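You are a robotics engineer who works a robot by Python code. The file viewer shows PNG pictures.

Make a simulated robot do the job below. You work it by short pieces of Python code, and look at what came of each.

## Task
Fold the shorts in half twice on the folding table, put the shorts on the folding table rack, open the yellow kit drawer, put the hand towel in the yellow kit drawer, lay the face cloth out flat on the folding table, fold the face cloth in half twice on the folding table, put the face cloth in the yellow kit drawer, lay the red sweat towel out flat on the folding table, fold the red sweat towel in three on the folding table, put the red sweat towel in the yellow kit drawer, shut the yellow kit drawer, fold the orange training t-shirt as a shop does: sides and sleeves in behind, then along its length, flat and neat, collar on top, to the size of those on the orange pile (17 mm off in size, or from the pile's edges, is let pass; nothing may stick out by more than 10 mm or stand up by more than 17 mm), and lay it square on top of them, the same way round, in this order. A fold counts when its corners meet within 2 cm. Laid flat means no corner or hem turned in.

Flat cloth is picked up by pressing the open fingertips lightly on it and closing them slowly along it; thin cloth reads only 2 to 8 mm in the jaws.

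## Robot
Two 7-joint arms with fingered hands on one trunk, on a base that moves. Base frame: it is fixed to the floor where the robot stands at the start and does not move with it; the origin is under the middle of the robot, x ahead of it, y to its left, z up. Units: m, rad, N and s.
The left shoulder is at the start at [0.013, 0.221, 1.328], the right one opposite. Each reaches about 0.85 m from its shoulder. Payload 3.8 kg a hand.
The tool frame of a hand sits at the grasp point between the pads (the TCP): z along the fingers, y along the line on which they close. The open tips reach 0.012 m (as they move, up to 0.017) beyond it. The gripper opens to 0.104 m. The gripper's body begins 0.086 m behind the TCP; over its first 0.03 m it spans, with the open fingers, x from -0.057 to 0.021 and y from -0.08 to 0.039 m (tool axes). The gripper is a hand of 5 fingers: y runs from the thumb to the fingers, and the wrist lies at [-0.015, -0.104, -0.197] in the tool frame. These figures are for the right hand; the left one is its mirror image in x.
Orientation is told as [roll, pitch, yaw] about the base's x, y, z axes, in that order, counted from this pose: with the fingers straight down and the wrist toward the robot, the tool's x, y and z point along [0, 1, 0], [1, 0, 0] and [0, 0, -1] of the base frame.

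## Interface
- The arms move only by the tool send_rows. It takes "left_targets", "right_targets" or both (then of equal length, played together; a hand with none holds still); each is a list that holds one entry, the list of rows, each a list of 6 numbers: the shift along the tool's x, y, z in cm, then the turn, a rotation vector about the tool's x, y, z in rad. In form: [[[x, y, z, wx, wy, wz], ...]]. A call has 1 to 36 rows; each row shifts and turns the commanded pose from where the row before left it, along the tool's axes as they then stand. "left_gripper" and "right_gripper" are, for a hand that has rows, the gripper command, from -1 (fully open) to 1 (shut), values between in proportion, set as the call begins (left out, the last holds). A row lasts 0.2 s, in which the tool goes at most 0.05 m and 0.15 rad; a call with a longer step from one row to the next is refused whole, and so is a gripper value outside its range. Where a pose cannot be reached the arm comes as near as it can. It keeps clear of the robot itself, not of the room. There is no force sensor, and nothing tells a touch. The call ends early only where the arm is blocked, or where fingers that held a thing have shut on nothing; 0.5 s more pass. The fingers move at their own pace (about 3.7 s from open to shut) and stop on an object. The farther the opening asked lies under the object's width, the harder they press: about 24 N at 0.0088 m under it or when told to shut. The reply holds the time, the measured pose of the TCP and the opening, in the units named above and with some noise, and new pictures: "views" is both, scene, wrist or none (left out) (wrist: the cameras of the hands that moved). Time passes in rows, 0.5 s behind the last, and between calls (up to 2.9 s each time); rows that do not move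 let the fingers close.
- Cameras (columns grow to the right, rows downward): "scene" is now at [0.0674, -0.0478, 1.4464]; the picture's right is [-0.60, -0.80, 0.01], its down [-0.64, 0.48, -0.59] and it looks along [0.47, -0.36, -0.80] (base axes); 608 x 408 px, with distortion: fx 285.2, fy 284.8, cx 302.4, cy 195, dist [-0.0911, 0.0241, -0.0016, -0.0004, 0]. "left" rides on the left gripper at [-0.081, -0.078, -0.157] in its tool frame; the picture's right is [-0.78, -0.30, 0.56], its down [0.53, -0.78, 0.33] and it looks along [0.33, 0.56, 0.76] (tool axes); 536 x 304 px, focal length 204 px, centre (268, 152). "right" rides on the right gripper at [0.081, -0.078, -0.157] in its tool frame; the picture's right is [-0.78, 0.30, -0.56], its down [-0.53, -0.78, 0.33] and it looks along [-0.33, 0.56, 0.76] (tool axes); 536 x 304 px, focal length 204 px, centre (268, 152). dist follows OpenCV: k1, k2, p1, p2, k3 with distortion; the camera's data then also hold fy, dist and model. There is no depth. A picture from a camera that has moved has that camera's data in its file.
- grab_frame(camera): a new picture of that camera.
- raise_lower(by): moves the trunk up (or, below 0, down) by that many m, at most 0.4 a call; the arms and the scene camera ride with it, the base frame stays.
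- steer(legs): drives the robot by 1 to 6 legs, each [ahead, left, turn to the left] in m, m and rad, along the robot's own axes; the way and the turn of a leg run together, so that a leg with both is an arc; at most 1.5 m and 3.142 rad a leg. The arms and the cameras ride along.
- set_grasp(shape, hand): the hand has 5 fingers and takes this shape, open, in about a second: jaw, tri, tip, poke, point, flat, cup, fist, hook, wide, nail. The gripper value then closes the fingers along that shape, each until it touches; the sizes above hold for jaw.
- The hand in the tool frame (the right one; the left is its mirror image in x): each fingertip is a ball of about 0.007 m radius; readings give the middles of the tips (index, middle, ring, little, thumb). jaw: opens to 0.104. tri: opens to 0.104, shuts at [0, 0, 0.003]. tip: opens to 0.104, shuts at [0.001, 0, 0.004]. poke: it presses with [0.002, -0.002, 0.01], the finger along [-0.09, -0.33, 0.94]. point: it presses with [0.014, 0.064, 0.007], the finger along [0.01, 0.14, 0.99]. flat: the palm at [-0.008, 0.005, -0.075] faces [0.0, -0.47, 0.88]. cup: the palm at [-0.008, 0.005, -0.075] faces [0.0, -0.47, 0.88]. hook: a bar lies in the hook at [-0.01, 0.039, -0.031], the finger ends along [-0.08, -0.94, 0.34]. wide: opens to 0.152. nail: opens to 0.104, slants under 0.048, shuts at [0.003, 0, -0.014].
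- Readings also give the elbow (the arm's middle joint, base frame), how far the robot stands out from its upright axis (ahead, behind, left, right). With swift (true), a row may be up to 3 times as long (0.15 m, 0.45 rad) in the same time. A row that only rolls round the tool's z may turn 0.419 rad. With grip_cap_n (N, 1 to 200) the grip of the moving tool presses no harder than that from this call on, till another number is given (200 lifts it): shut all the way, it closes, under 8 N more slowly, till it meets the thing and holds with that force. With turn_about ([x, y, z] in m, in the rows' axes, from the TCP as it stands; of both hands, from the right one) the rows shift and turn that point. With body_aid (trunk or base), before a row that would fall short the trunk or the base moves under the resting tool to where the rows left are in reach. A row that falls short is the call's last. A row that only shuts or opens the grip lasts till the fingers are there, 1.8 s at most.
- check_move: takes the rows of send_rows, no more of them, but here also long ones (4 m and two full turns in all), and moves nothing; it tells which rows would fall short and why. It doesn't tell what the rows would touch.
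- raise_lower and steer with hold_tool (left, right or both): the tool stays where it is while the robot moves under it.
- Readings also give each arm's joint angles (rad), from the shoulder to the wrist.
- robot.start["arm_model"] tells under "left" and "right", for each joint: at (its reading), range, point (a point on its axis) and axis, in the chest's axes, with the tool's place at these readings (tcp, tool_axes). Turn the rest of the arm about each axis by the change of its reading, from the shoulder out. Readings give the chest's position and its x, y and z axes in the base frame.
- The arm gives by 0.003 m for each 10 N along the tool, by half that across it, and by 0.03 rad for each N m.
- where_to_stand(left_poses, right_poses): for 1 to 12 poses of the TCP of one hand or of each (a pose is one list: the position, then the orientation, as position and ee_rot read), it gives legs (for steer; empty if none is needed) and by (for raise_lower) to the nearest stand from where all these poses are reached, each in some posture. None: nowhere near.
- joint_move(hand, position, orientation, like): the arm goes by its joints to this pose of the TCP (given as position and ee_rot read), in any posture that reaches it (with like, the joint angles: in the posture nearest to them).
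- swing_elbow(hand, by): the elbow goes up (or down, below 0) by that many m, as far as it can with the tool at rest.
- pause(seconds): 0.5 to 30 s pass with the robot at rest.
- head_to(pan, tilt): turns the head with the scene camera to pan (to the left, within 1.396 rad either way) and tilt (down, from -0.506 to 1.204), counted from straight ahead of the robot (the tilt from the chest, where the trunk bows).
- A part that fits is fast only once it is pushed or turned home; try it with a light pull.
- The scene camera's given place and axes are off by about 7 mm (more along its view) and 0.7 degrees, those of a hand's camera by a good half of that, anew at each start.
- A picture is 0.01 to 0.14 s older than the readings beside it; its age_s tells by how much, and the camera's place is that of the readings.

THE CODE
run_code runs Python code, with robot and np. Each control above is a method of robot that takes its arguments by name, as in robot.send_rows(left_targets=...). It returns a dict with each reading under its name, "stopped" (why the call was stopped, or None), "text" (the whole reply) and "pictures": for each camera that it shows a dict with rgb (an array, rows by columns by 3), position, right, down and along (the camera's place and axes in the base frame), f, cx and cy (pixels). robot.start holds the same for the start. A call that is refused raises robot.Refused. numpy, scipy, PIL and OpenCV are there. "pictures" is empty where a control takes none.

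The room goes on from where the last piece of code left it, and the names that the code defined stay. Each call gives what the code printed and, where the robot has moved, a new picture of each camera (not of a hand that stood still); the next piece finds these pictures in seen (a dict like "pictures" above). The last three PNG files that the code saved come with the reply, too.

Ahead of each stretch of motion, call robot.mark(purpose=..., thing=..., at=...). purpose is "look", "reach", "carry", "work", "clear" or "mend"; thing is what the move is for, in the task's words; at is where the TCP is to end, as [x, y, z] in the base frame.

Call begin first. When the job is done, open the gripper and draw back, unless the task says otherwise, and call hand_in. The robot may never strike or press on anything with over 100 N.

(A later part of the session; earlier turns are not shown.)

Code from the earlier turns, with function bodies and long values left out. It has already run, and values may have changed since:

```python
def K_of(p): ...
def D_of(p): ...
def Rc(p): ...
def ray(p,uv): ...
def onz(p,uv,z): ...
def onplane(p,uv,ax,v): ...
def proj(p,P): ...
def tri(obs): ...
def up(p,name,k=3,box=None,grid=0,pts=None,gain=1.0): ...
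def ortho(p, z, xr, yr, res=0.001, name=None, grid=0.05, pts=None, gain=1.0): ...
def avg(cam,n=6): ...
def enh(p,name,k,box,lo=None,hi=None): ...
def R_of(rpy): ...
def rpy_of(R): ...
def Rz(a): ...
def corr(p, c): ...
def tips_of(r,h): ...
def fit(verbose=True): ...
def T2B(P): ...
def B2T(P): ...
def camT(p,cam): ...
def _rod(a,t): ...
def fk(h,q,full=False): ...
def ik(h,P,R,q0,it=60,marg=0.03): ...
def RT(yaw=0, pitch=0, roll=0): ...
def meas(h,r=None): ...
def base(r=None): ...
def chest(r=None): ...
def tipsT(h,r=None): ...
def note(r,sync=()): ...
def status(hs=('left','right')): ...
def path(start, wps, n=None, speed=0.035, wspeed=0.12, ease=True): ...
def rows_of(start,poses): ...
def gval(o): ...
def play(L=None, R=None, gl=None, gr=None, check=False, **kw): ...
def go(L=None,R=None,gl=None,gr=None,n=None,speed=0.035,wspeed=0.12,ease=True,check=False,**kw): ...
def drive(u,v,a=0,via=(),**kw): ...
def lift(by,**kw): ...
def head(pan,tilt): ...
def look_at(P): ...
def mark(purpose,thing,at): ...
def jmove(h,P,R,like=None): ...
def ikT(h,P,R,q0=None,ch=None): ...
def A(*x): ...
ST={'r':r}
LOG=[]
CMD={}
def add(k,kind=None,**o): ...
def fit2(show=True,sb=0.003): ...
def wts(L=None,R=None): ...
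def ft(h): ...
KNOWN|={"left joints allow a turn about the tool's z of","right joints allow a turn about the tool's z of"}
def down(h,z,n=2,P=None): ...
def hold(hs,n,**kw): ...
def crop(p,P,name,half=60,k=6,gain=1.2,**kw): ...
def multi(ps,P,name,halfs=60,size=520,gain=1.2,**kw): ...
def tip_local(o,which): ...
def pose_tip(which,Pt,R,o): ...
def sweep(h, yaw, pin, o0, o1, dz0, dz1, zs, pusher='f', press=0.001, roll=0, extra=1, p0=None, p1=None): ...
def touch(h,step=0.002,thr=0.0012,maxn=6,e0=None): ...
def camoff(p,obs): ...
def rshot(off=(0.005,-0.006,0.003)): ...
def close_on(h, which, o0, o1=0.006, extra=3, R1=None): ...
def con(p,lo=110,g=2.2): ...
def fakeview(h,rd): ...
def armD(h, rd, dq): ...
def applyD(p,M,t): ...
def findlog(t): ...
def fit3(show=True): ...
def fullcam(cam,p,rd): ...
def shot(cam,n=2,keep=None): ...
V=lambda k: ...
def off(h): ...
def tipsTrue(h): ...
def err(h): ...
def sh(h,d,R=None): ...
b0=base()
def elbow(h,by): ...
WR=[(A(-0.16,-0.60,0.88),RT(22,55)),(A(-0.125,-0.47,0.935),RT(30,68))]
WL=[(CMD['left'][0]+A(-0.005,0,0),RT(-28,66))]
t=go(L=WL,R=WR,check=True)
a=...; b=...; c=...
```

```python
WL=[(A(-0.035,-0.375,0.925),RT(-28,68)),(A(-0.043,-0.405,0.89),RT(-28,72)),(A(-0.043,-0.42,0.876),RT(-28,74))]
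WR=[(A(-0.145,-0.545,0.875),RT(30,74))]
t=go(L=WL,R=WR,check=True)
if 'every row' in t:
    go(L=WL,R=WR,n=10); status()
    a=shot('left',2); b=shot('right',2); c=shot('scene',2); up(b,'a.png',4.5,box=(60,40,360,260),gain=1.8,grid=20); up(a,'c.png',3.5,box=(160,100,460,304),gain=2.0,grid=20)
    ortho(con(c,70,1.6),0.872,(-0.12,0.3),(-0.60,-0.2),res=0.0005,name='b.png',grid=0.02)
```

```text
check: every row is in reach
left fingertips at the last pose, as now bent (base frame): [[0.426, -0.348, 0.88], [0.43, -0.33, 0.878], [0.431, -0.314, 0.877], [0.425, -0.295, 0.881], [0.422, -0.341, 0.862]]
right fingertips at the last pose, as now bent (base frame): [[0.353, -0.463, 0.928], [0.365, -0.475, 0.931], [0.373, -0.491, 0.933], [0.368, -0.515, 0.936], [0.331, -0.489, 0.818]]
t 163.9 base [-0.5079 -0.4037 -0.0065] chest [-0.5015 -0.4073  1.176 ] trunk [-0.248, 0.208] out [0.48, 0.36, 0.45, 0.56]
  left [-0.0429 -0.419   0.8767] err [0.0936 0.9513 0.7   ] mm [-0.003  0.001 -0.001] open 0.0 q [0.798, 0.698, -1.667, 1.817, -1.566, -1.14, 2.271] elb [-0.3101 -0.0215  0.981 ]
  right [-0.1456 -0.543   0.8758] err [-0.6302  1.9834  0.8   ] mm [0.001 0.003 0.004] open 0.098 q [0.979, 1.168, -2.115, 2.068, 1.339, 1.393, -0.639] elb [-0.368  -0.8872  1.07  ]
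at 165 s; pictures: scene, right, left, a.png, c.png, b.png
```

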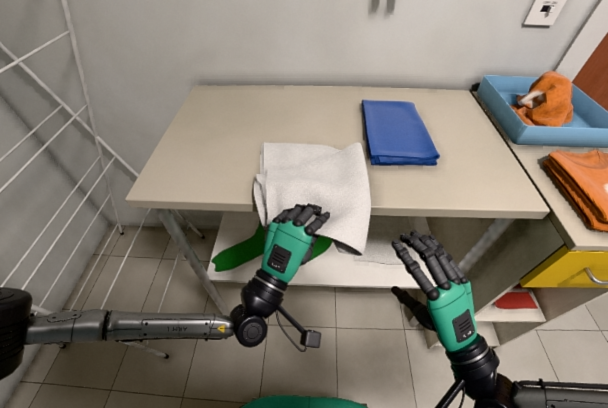

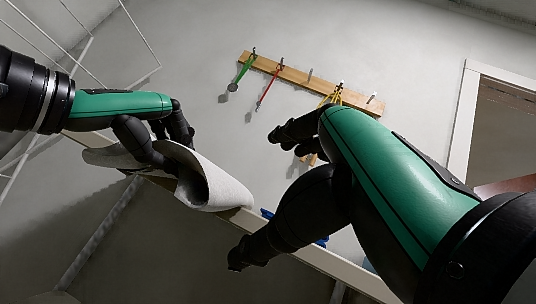

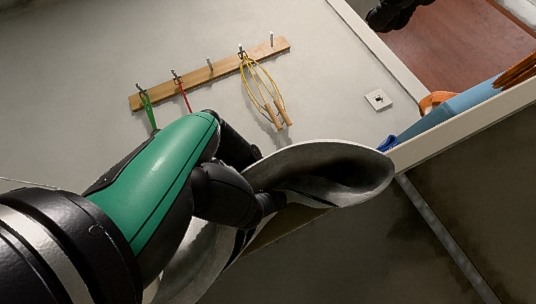

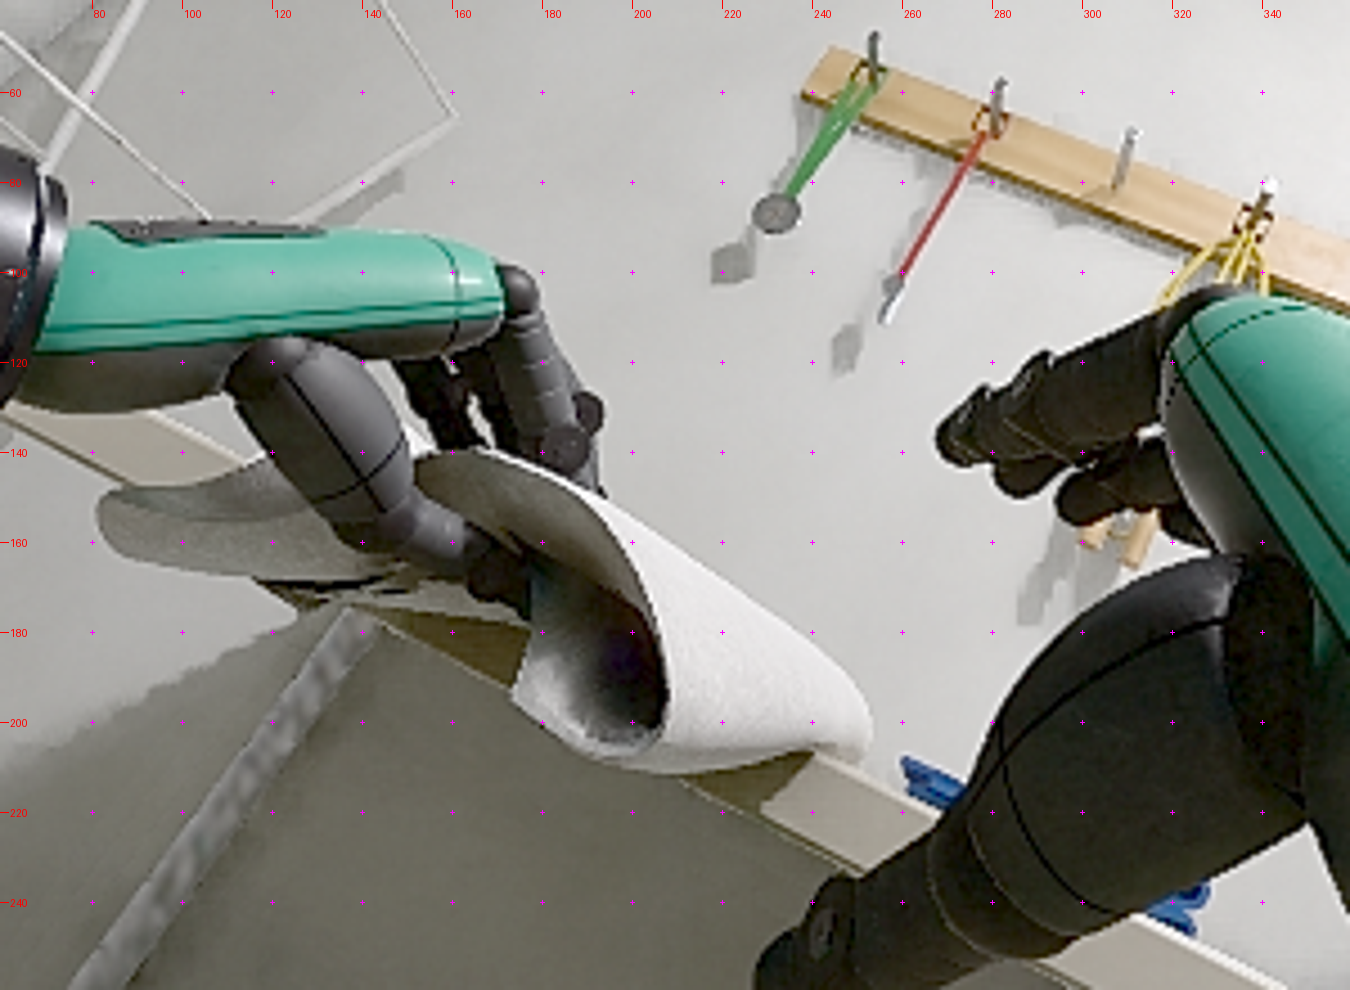

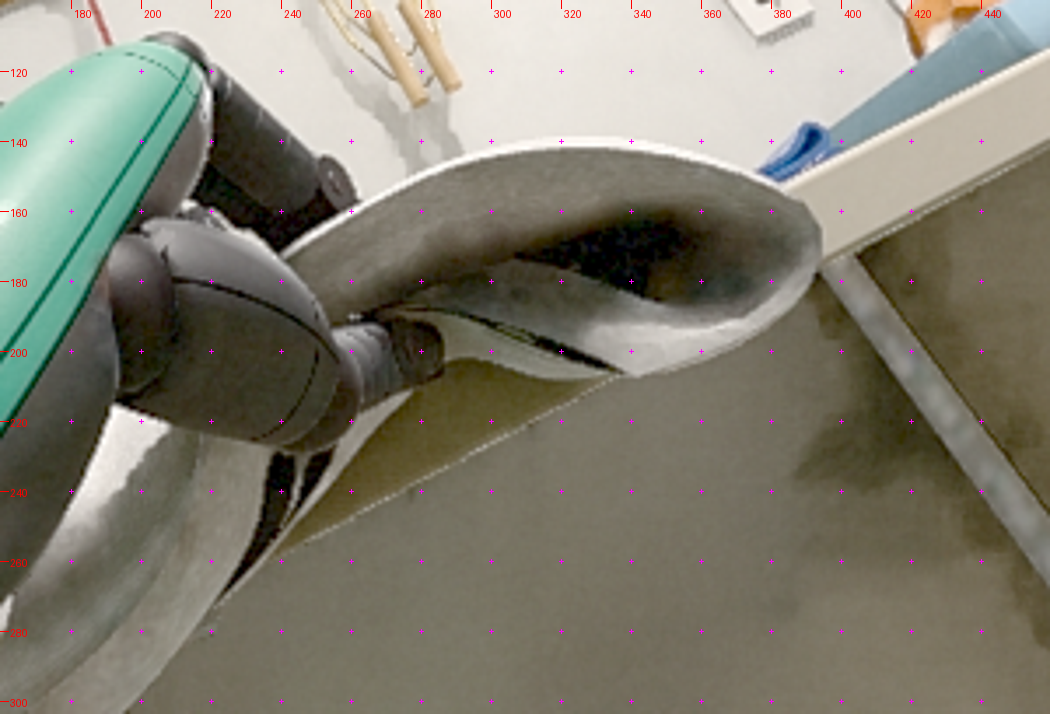

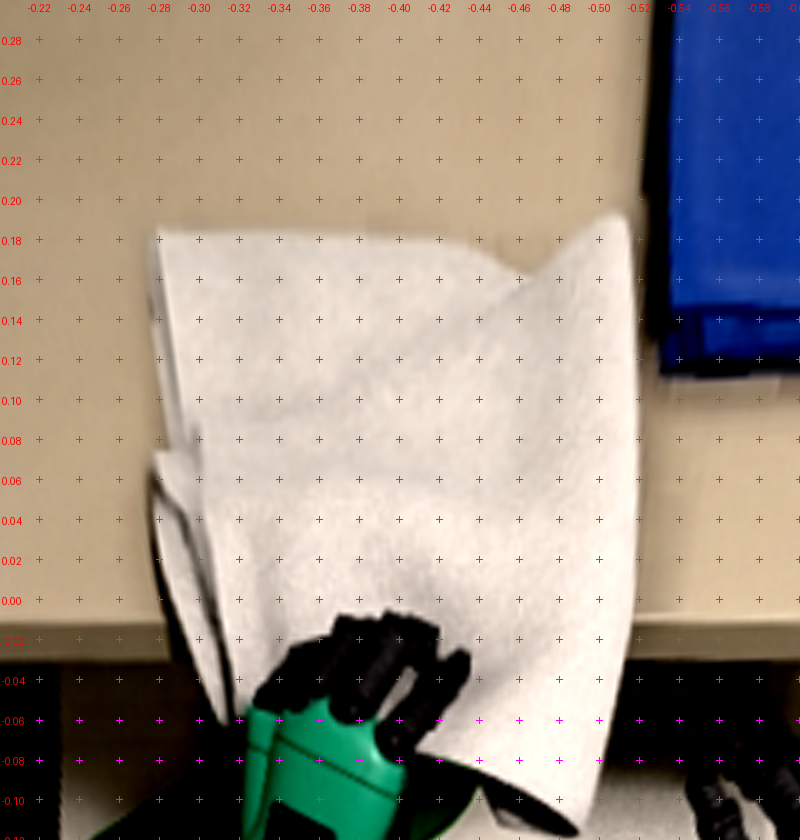

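```python
WR=[(A(-0.11,-0.505,0.866),RT(30,74)),(A(-0.052,-0.481,0.866),RT(30,74))]
go(R=WR,speed=0.018); print(tipsTrue('right'))
P,R=CMD['right']
play(R=[(P+A(0,0,0.006)*min(1,i/8),R) for i in range(1,19)],gr=1.0,grip_cap_n=20); ft('right'); print(err('right'))
a=shot('left',2); b=shot('right',2); c=shot('scene',2); multi([a,b,c],A(-0.05,-0.46,0.87),'a.png',[110,110,80],size=520,gain=1.6)
```

```text
[[-0.0375 -0.465   0.9209]
 [-0.0272 -0.4797  0.9241]
 [-0.0221 -0.4958  0.9266]
 [-0.0318 -0.5192  0.9286]
 [-0.0624 -0.487   0.8115]]
right open 0.0312 tips [[0.0056, 0.0389, 0.0075], [-0.0117, 0.0123, 0.0056], [-0.0267, 0.0253, -0.0002], [-0.0421, 0.0261, -0.0118], [0.0006, -0.0089, 0.0013]] lowest [0.9001 0.8751 0.8892 0.8932 0.8559]
[-0.2  0.8 -0.2]
at 177 s; pictures: scene, right, a.png
```

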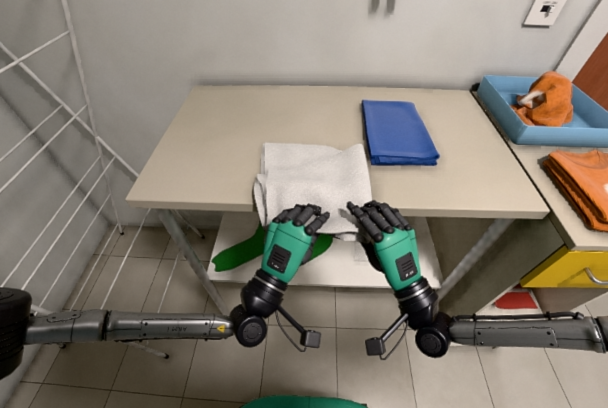

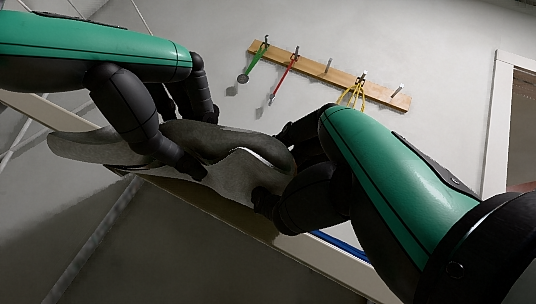

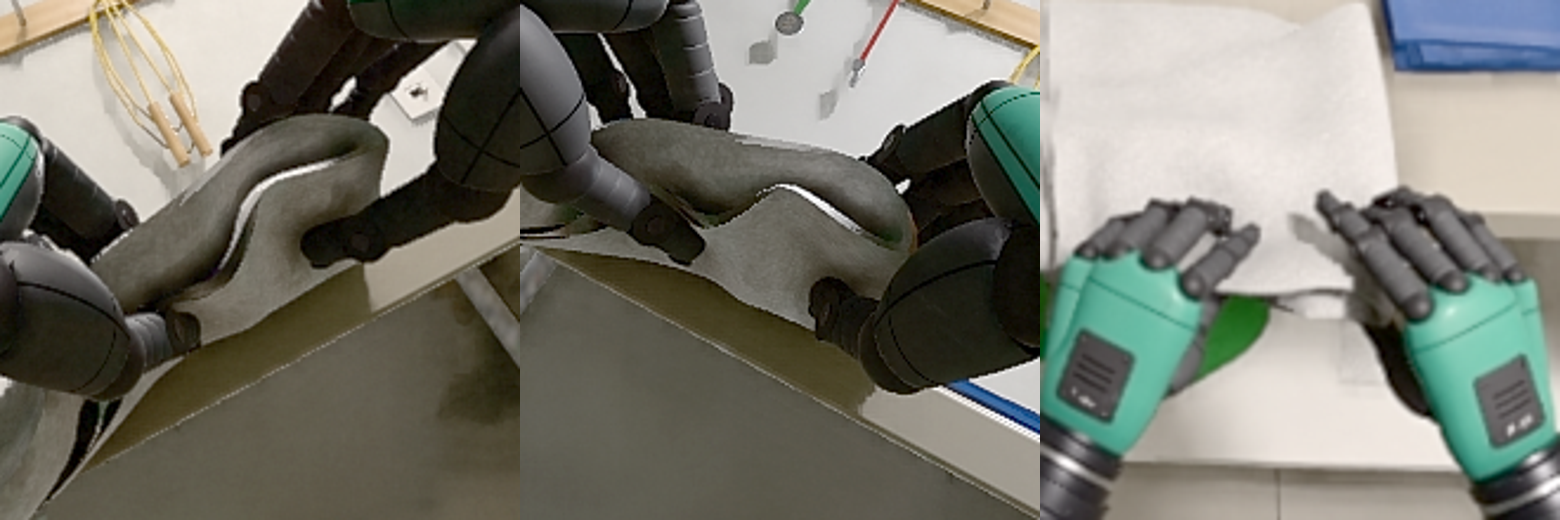

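```python
print([ (l['clock'],l['right_opening']) for l in LOG[-4:]])
r=note(robot.pause(seconds=0.5)); ft('right'); ft('left'); print(r['clock'])
```

```text
[(158.0, 0.098), (163.9, 0.098), (169.5, 0.098), (177.2, 0.0312)]
right open 0.0312 tips [[0.0056, 0.0389, 0.0075], [-0.0117, 0.0123, 0.0056], [-0.0267, 0.0253, -0.0002], [-0.0421, 0.0261, -0.0118], [0.0006, -0.0089, 0.0013]] lowest [0.9001 0.8751 0.8892 0.8932 0.8559]
left open 0.0 tips [[-0.0072, 0.006, 0.0042], [0.0114, 0.0036, 0.0042], [0.0279, 0.0006, 0.0], [0.0431, 0.0022, -0.0121], [-0.0022, -0.0143, 0.0042]] lowest [0.8743 0.872  0.8702 0.875  0.8548]
177.7
at 178 s; pictures: scene
```

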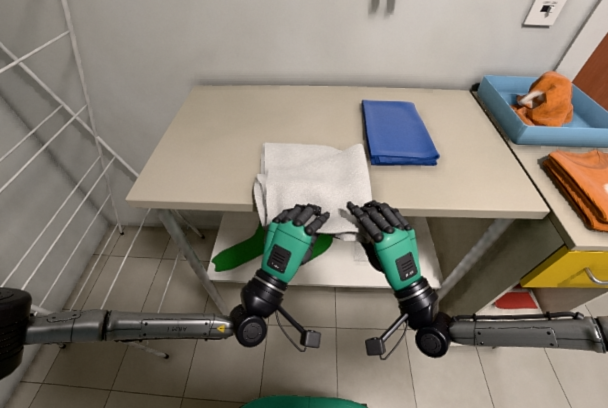

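```python
hold(['right'],3,gr=gval(0.05)); ft('right')
hold(['right'],9,gr=1.0,grip_cap_n=200); ft('right'); print(ST['r']['clock'])
```

```text
right open 0.05 tips [[0.0067, 0.0325, 0.0038], [-0.0106, 0.0331, 0.0041], [-0.0269, 0.032, 0.0013], [-0.0424, 0.0356, -0.0113], [-0.0006, -0.0332, 0.0032]] lowest [0.8949 0.8954 0.895  0.902  0.8319]
right open 0.0 tips [[0.0069, 0.0069, 0.0048], [-0.0145, 0.0045, 0.0049], [-0.0277, 0.0041, 0.0013], [-0.0424, 0.0022, -0.0122], [0.0005, -0.0155, 0.004]] lowest [0.872  0.8697 0.8703 0.8722 0.8507]
183.1
at 183 s; pictures: scene, right
```

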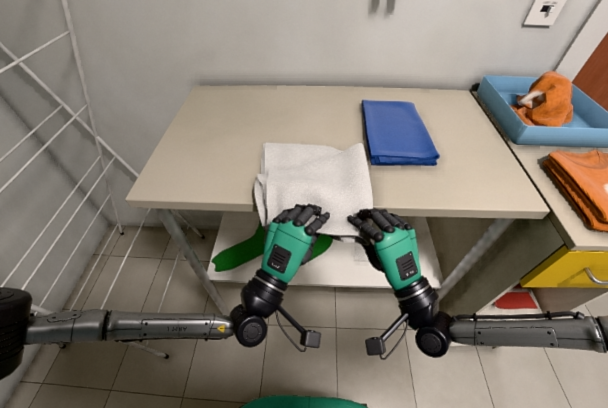

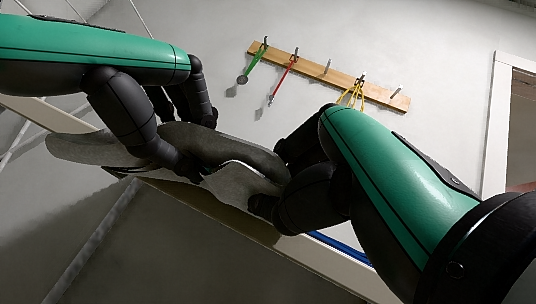

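```python
a=shot('left',2); b=shot('right',2); c=shot('scene',2)
up(b,'a.png',7,box=(35,110,235,210),gain=2.2,grid=10); up(a,'b.png',7,box=(140,180,320,304),gain=2.2,grid=10)
```

```text
at 183 s; pictures: a.png, b.png
```

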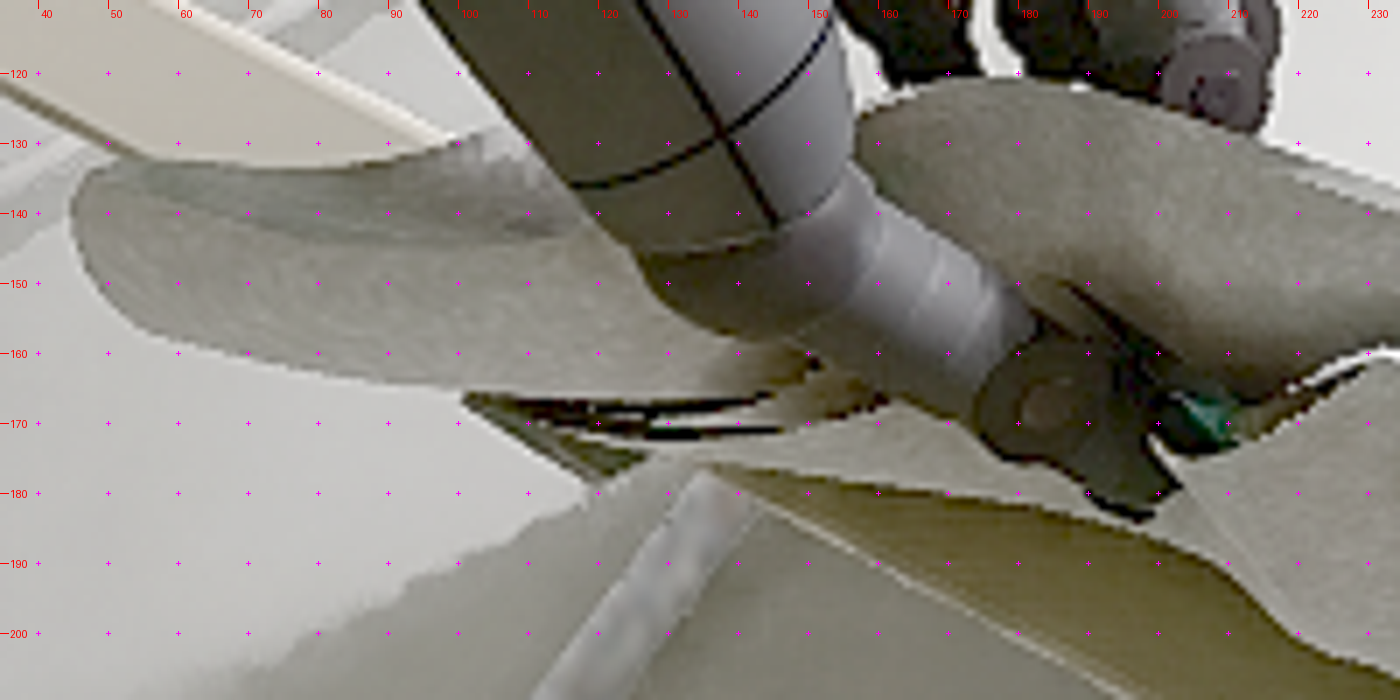

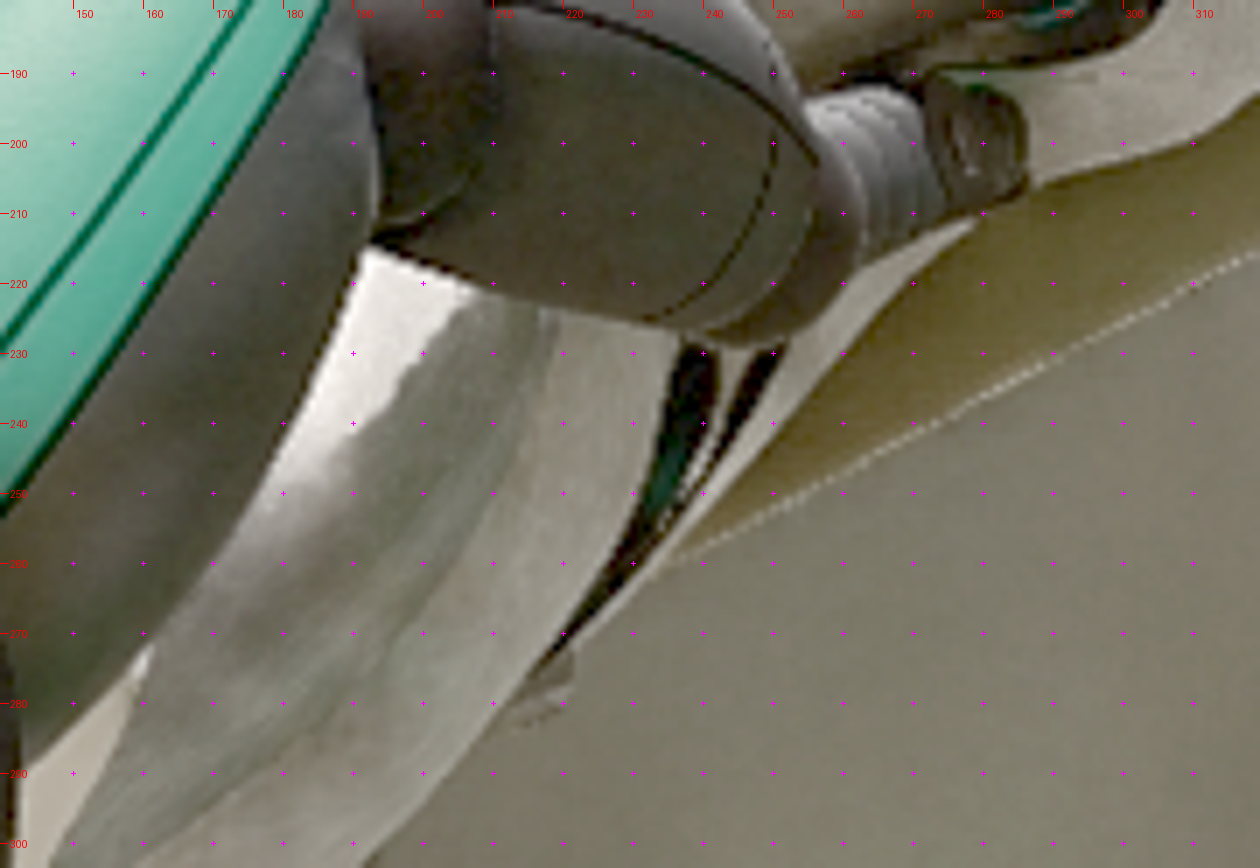

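```python
P,R=CMD['left']
play(L=[(P+A(0,0,-0.002*i),R) for i in range(1,6)],gl=gval(0.052)); ft('left')
go(L=[(A(-0.036,-0.37,0.863),R),(A(-0.026,-0.332,0.863),R)],speed=0.018); print(tipsTrue('left'))
a=shot('left',2); b=shot('right',2); c=shot('scene',2); up(b,'a.png',6,box=(15,70,255,220),gain=2.0,grid=10); up(a,'b.png',5,box=(160,120,420,304),gain=2.0,grid=10)
```

```text
left open 0.052 tips [[-0.0059, 0.0331, 0.0043], [0.011, 0.0323, 0.004], [0.0284, 0.0341, -0.0007], [0.0433, 0.0362, -0.0124], [0.0006, -0.0355, 0.0029]] lowest [0.8905 0.8898 0.8928 0.898  0.8249]
[[-0.0176 -0.3429  0.892 ]
 [-0.0101 -0.3278  0.8913]
 [-0.0055 -0.3105  0.8943]
 [-0.0079 -0.2924  0.8995]
 [-0.0316 -0.3281  0.8275]]
at 187 s; pictures: scene, left, a.png, b.png
```

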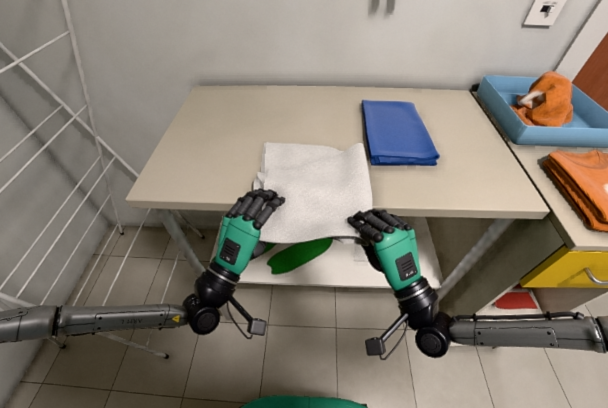

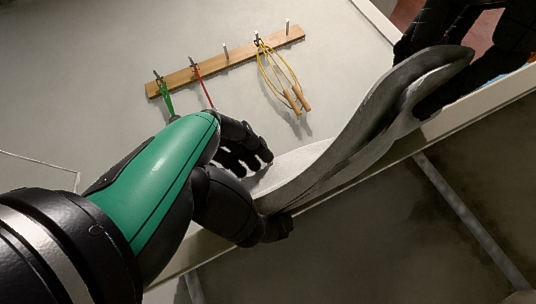

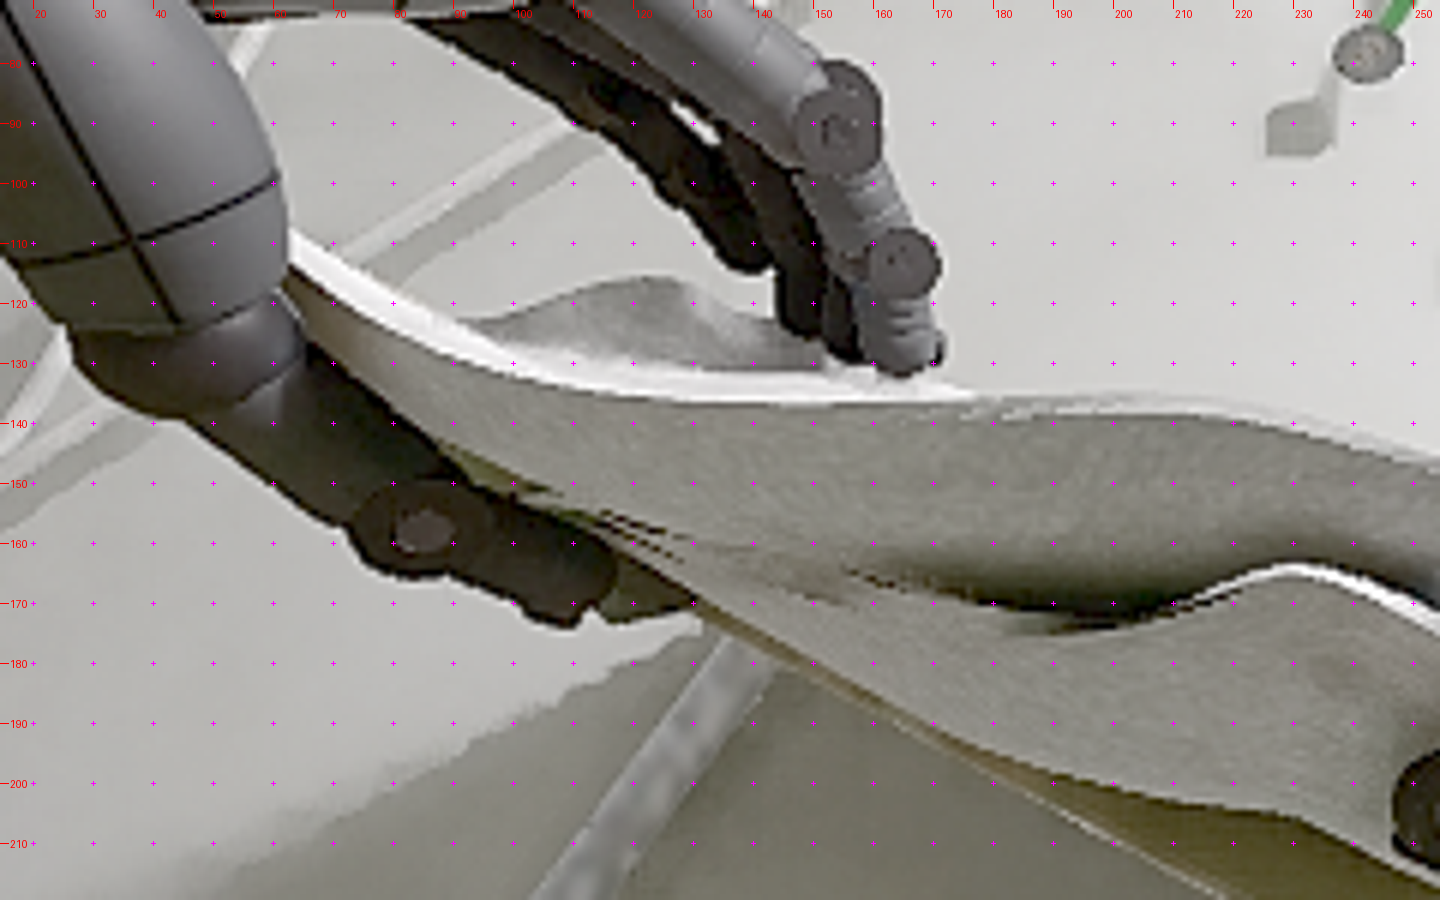

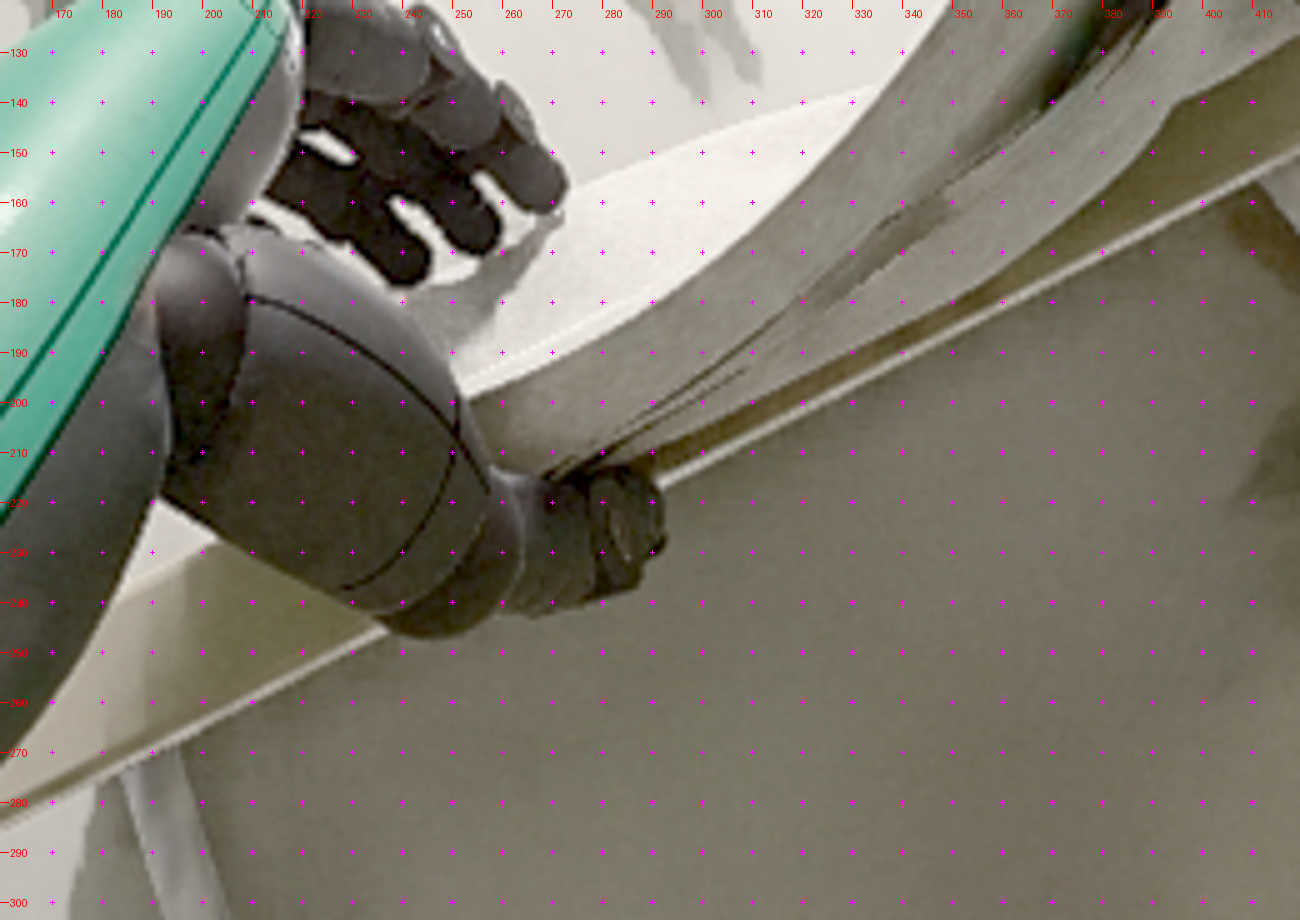

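```python
P,R=CMD['left']
play(L=[(P+A(0.006,-0.003,0.009)*min(1,i/7),R) for i in range(1,12)],gl=1.0,grip_cap_n=200); ft('left'); print(err('left'))
mark('carry','shorts',[0.10,-0.40,0.42])
GL=CMD['left'][0].copy(); GR=CMD['right'][0].copy(); print(GL,GR)
def two(u,v,z,pitch,dl=None):
    # both hands about the middle point, keeping the grips' offset
    d=(GL-GR)/2*A(1,1,0) if dl is None else dl
    return (A(u,v,z)+d,RT(-28,pitch)),(A(u,v,z)-d,RT(30,pitch))
def go2(ws,**kw): return go(L=[w[0] for w in ws],R=[w[1] for w in ws],**kw)
m=(GL+GR)/2
go2([two(m[0]+0.01,m[1],0.93,68)],speed=0.015); ft('left'); ft('right')
a=shot('left',2); b=shot('right',2); c=shot('scene',2); up(b,'a.png',5,box=(15,70,315,260),gain=2.0); up(a,'b.png',4,box=(160,40,500,304),gain=2.0)
```

```text
left open 0.0056 tips [[-0.0059, 0.0065, 0.0051], [0.0113, 0.0067, 0.0048], [0.0278, 0.0034, 0.0007], [0.0414, 0.0023, -0.0124], [-0.002, -0.0237, 0.004]] lowest [0.8721 0.8724 0.8703 0.8728 0.8433]
[-0.3  0.2  2.2]
[-0.02  -0.335  0.872] [-0.052 -0.481  0.872]
left open 0.0 tips [[-0.0065, 0.0036, 0.0055], [0.0068, 0.0018, 0.0049], [0.0265, 0.0003, -0.0003], [0.0414, 0.0023, -0.0124], [-0.0039, -0.0231, 0.0042]] lowest [0.9241 0.9226 0.9232 0.9296 0.8998]
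right open 0.0 tips [[0.0072, 0.0046, 0.0049], [-0.0066, 0.0041, 0.0054], [-0.0288, 0.0028, 0.0015], [-0.0424, 0.0022, -0.0122], [0.0001, -0.016, 0.0039]] lowest [0.9253 0.9247 0.9251 0.9298 0.9066]
at 192 s; pictures: scene, right, left, a.png, b.png
```

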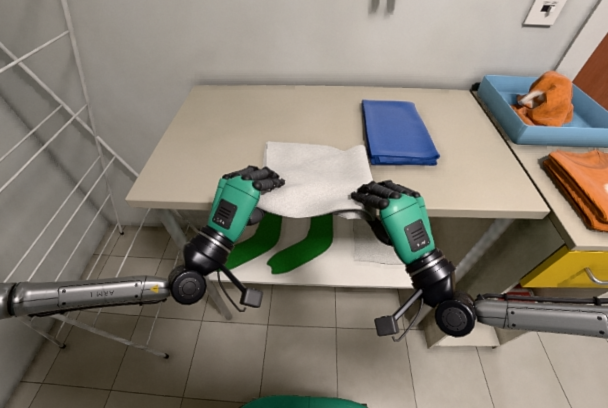

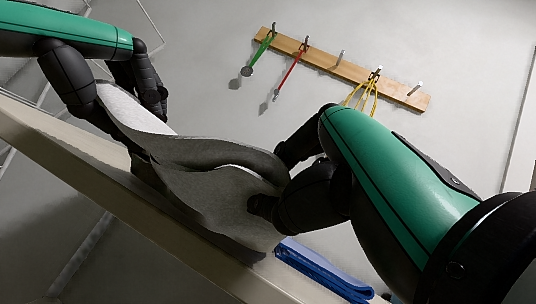

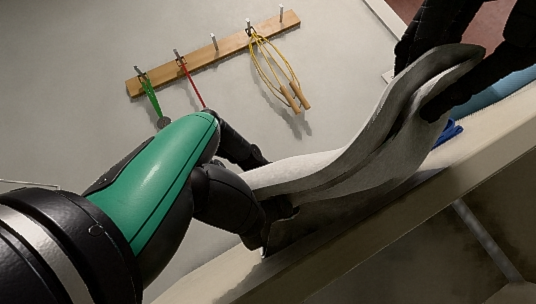

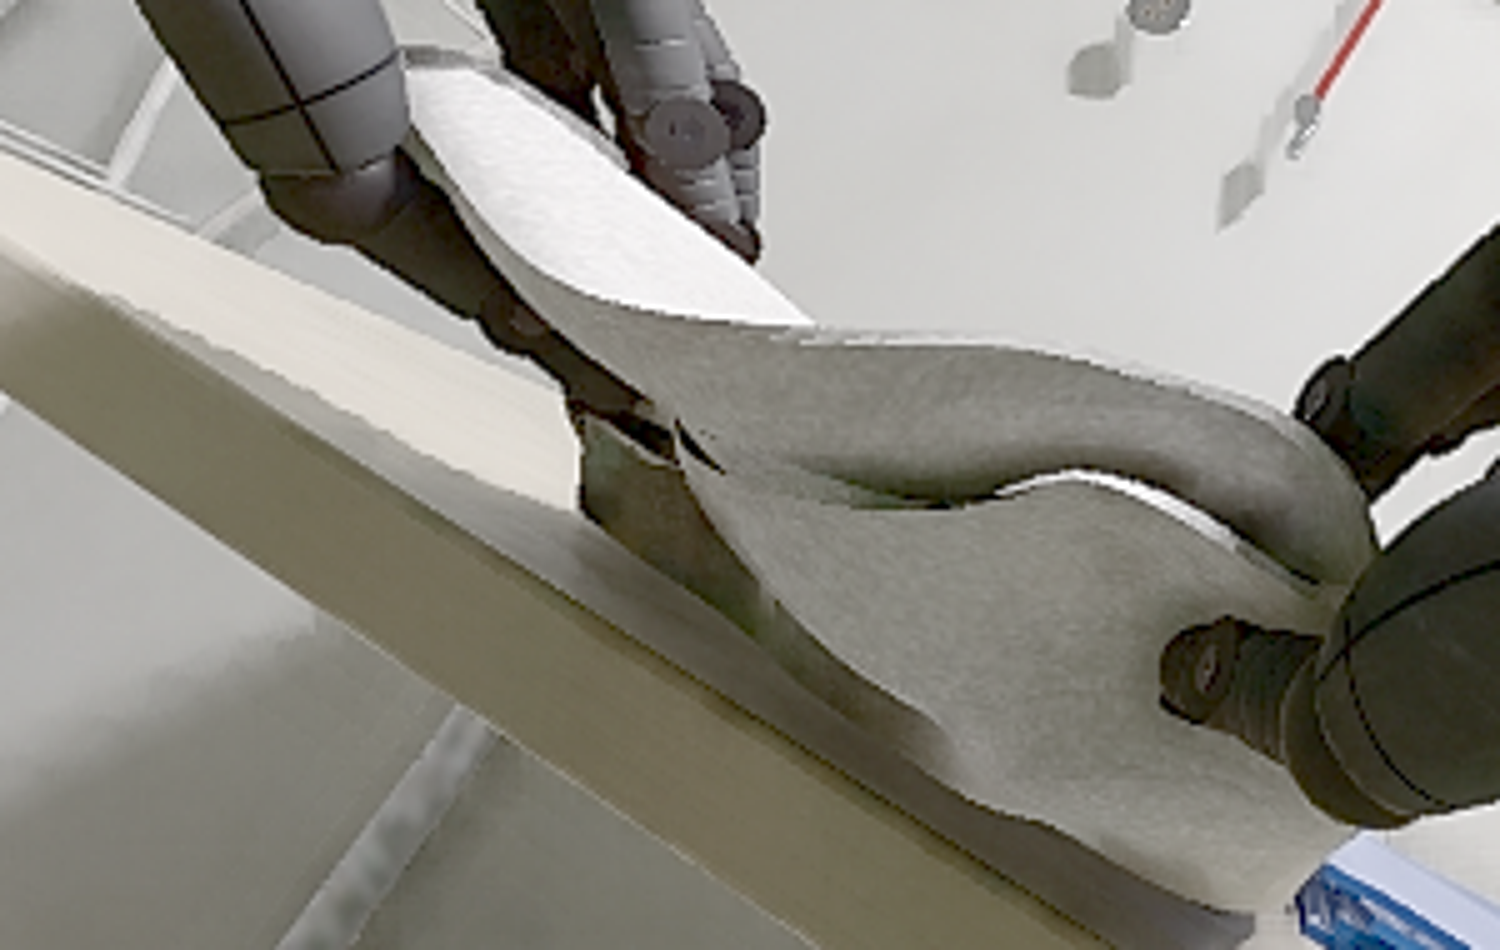

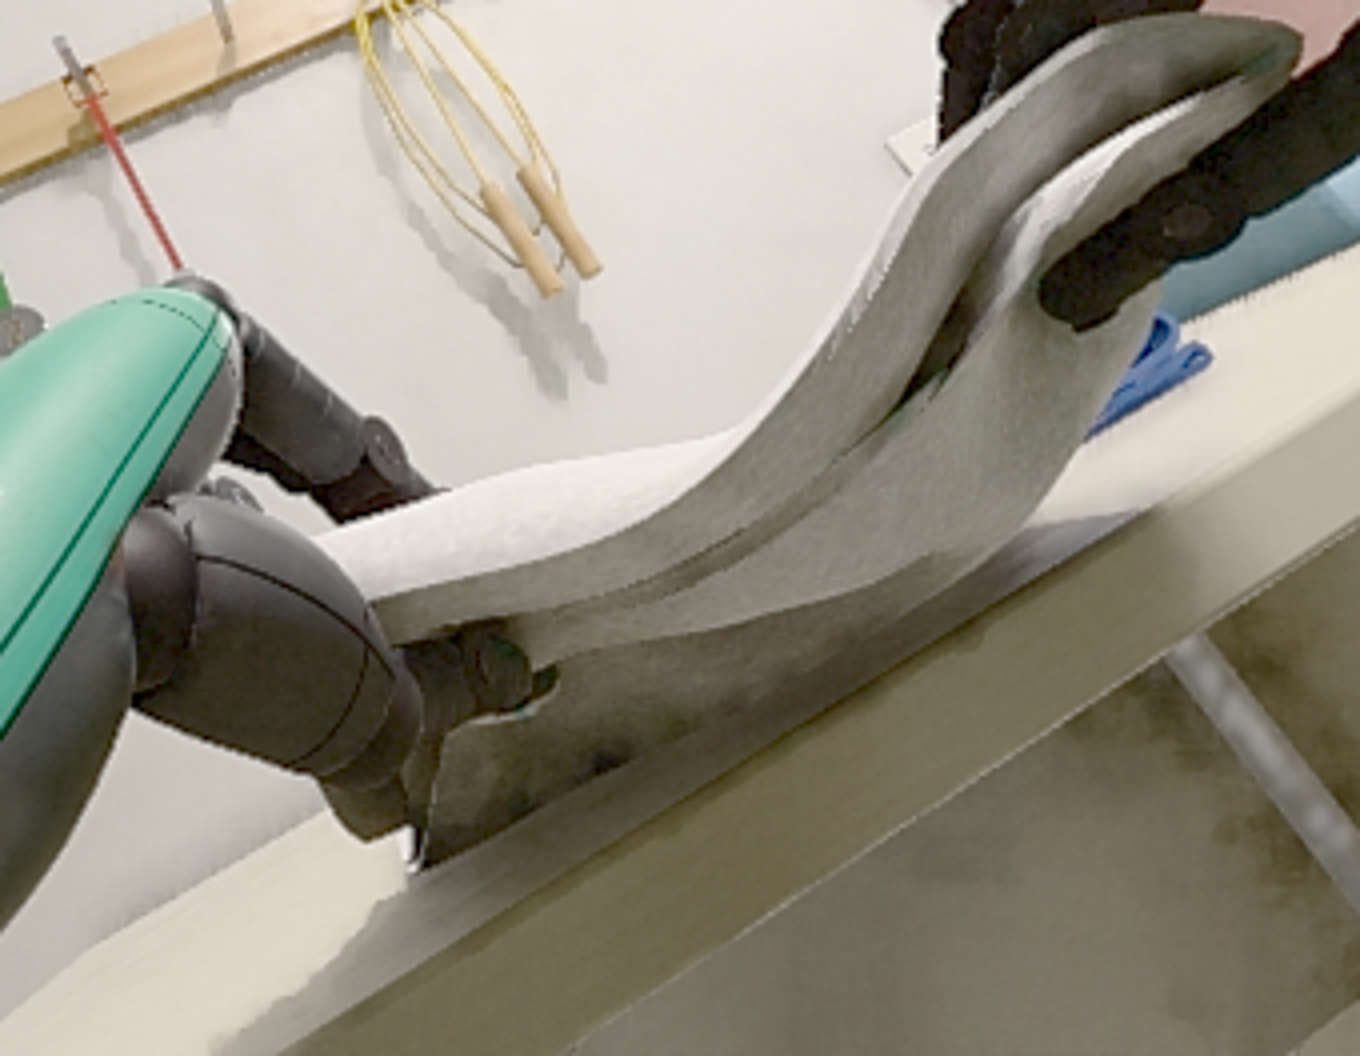

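```python
go2([two(m[0],m[1],0.876,74)],speed=0.015)
P,R=CMD['left']
play(L=[(P+A(0,0,-0.002*i),R) for i in range(1,5)],gl=gval(0.05)); ft('left')
go(L=[(A(-0.014,-0.348,0.862),R)],n=3); print(tipsTrue('left'))
a=shot('left',2); b=shot('right',2); up(b,'a.png',6,box=(15,70,255,220),gain=2.0,grid=10); up(a,'b.png',5,box=(160,120,420,304),gain=2.0,grid=10)
```

```text
left open 0.055 tips [[-0.0063, 0.0344, 0.0022], [0.0111, 0.0378, 0.0037], [0.0276, 0.0337, -0.0003], [0.0424, 0.0351, -0.0123], [0.0003, -0.0338, 0.0032]] lowest [0.8934 0.8962 0.8934 0.898  0.8275]
[[-0.0074 -0.3573  0.892 ]
 [-0.0001 -0.3427  0.892 ]
 [ 0.0053 -0.327   0.8892]
 [ 0.0009 -0.3076  0.8926]
 [-0.0174 -0.3457  0.8425]]
at 196 s; pictures: scene, right, left, a.png, b.png
```

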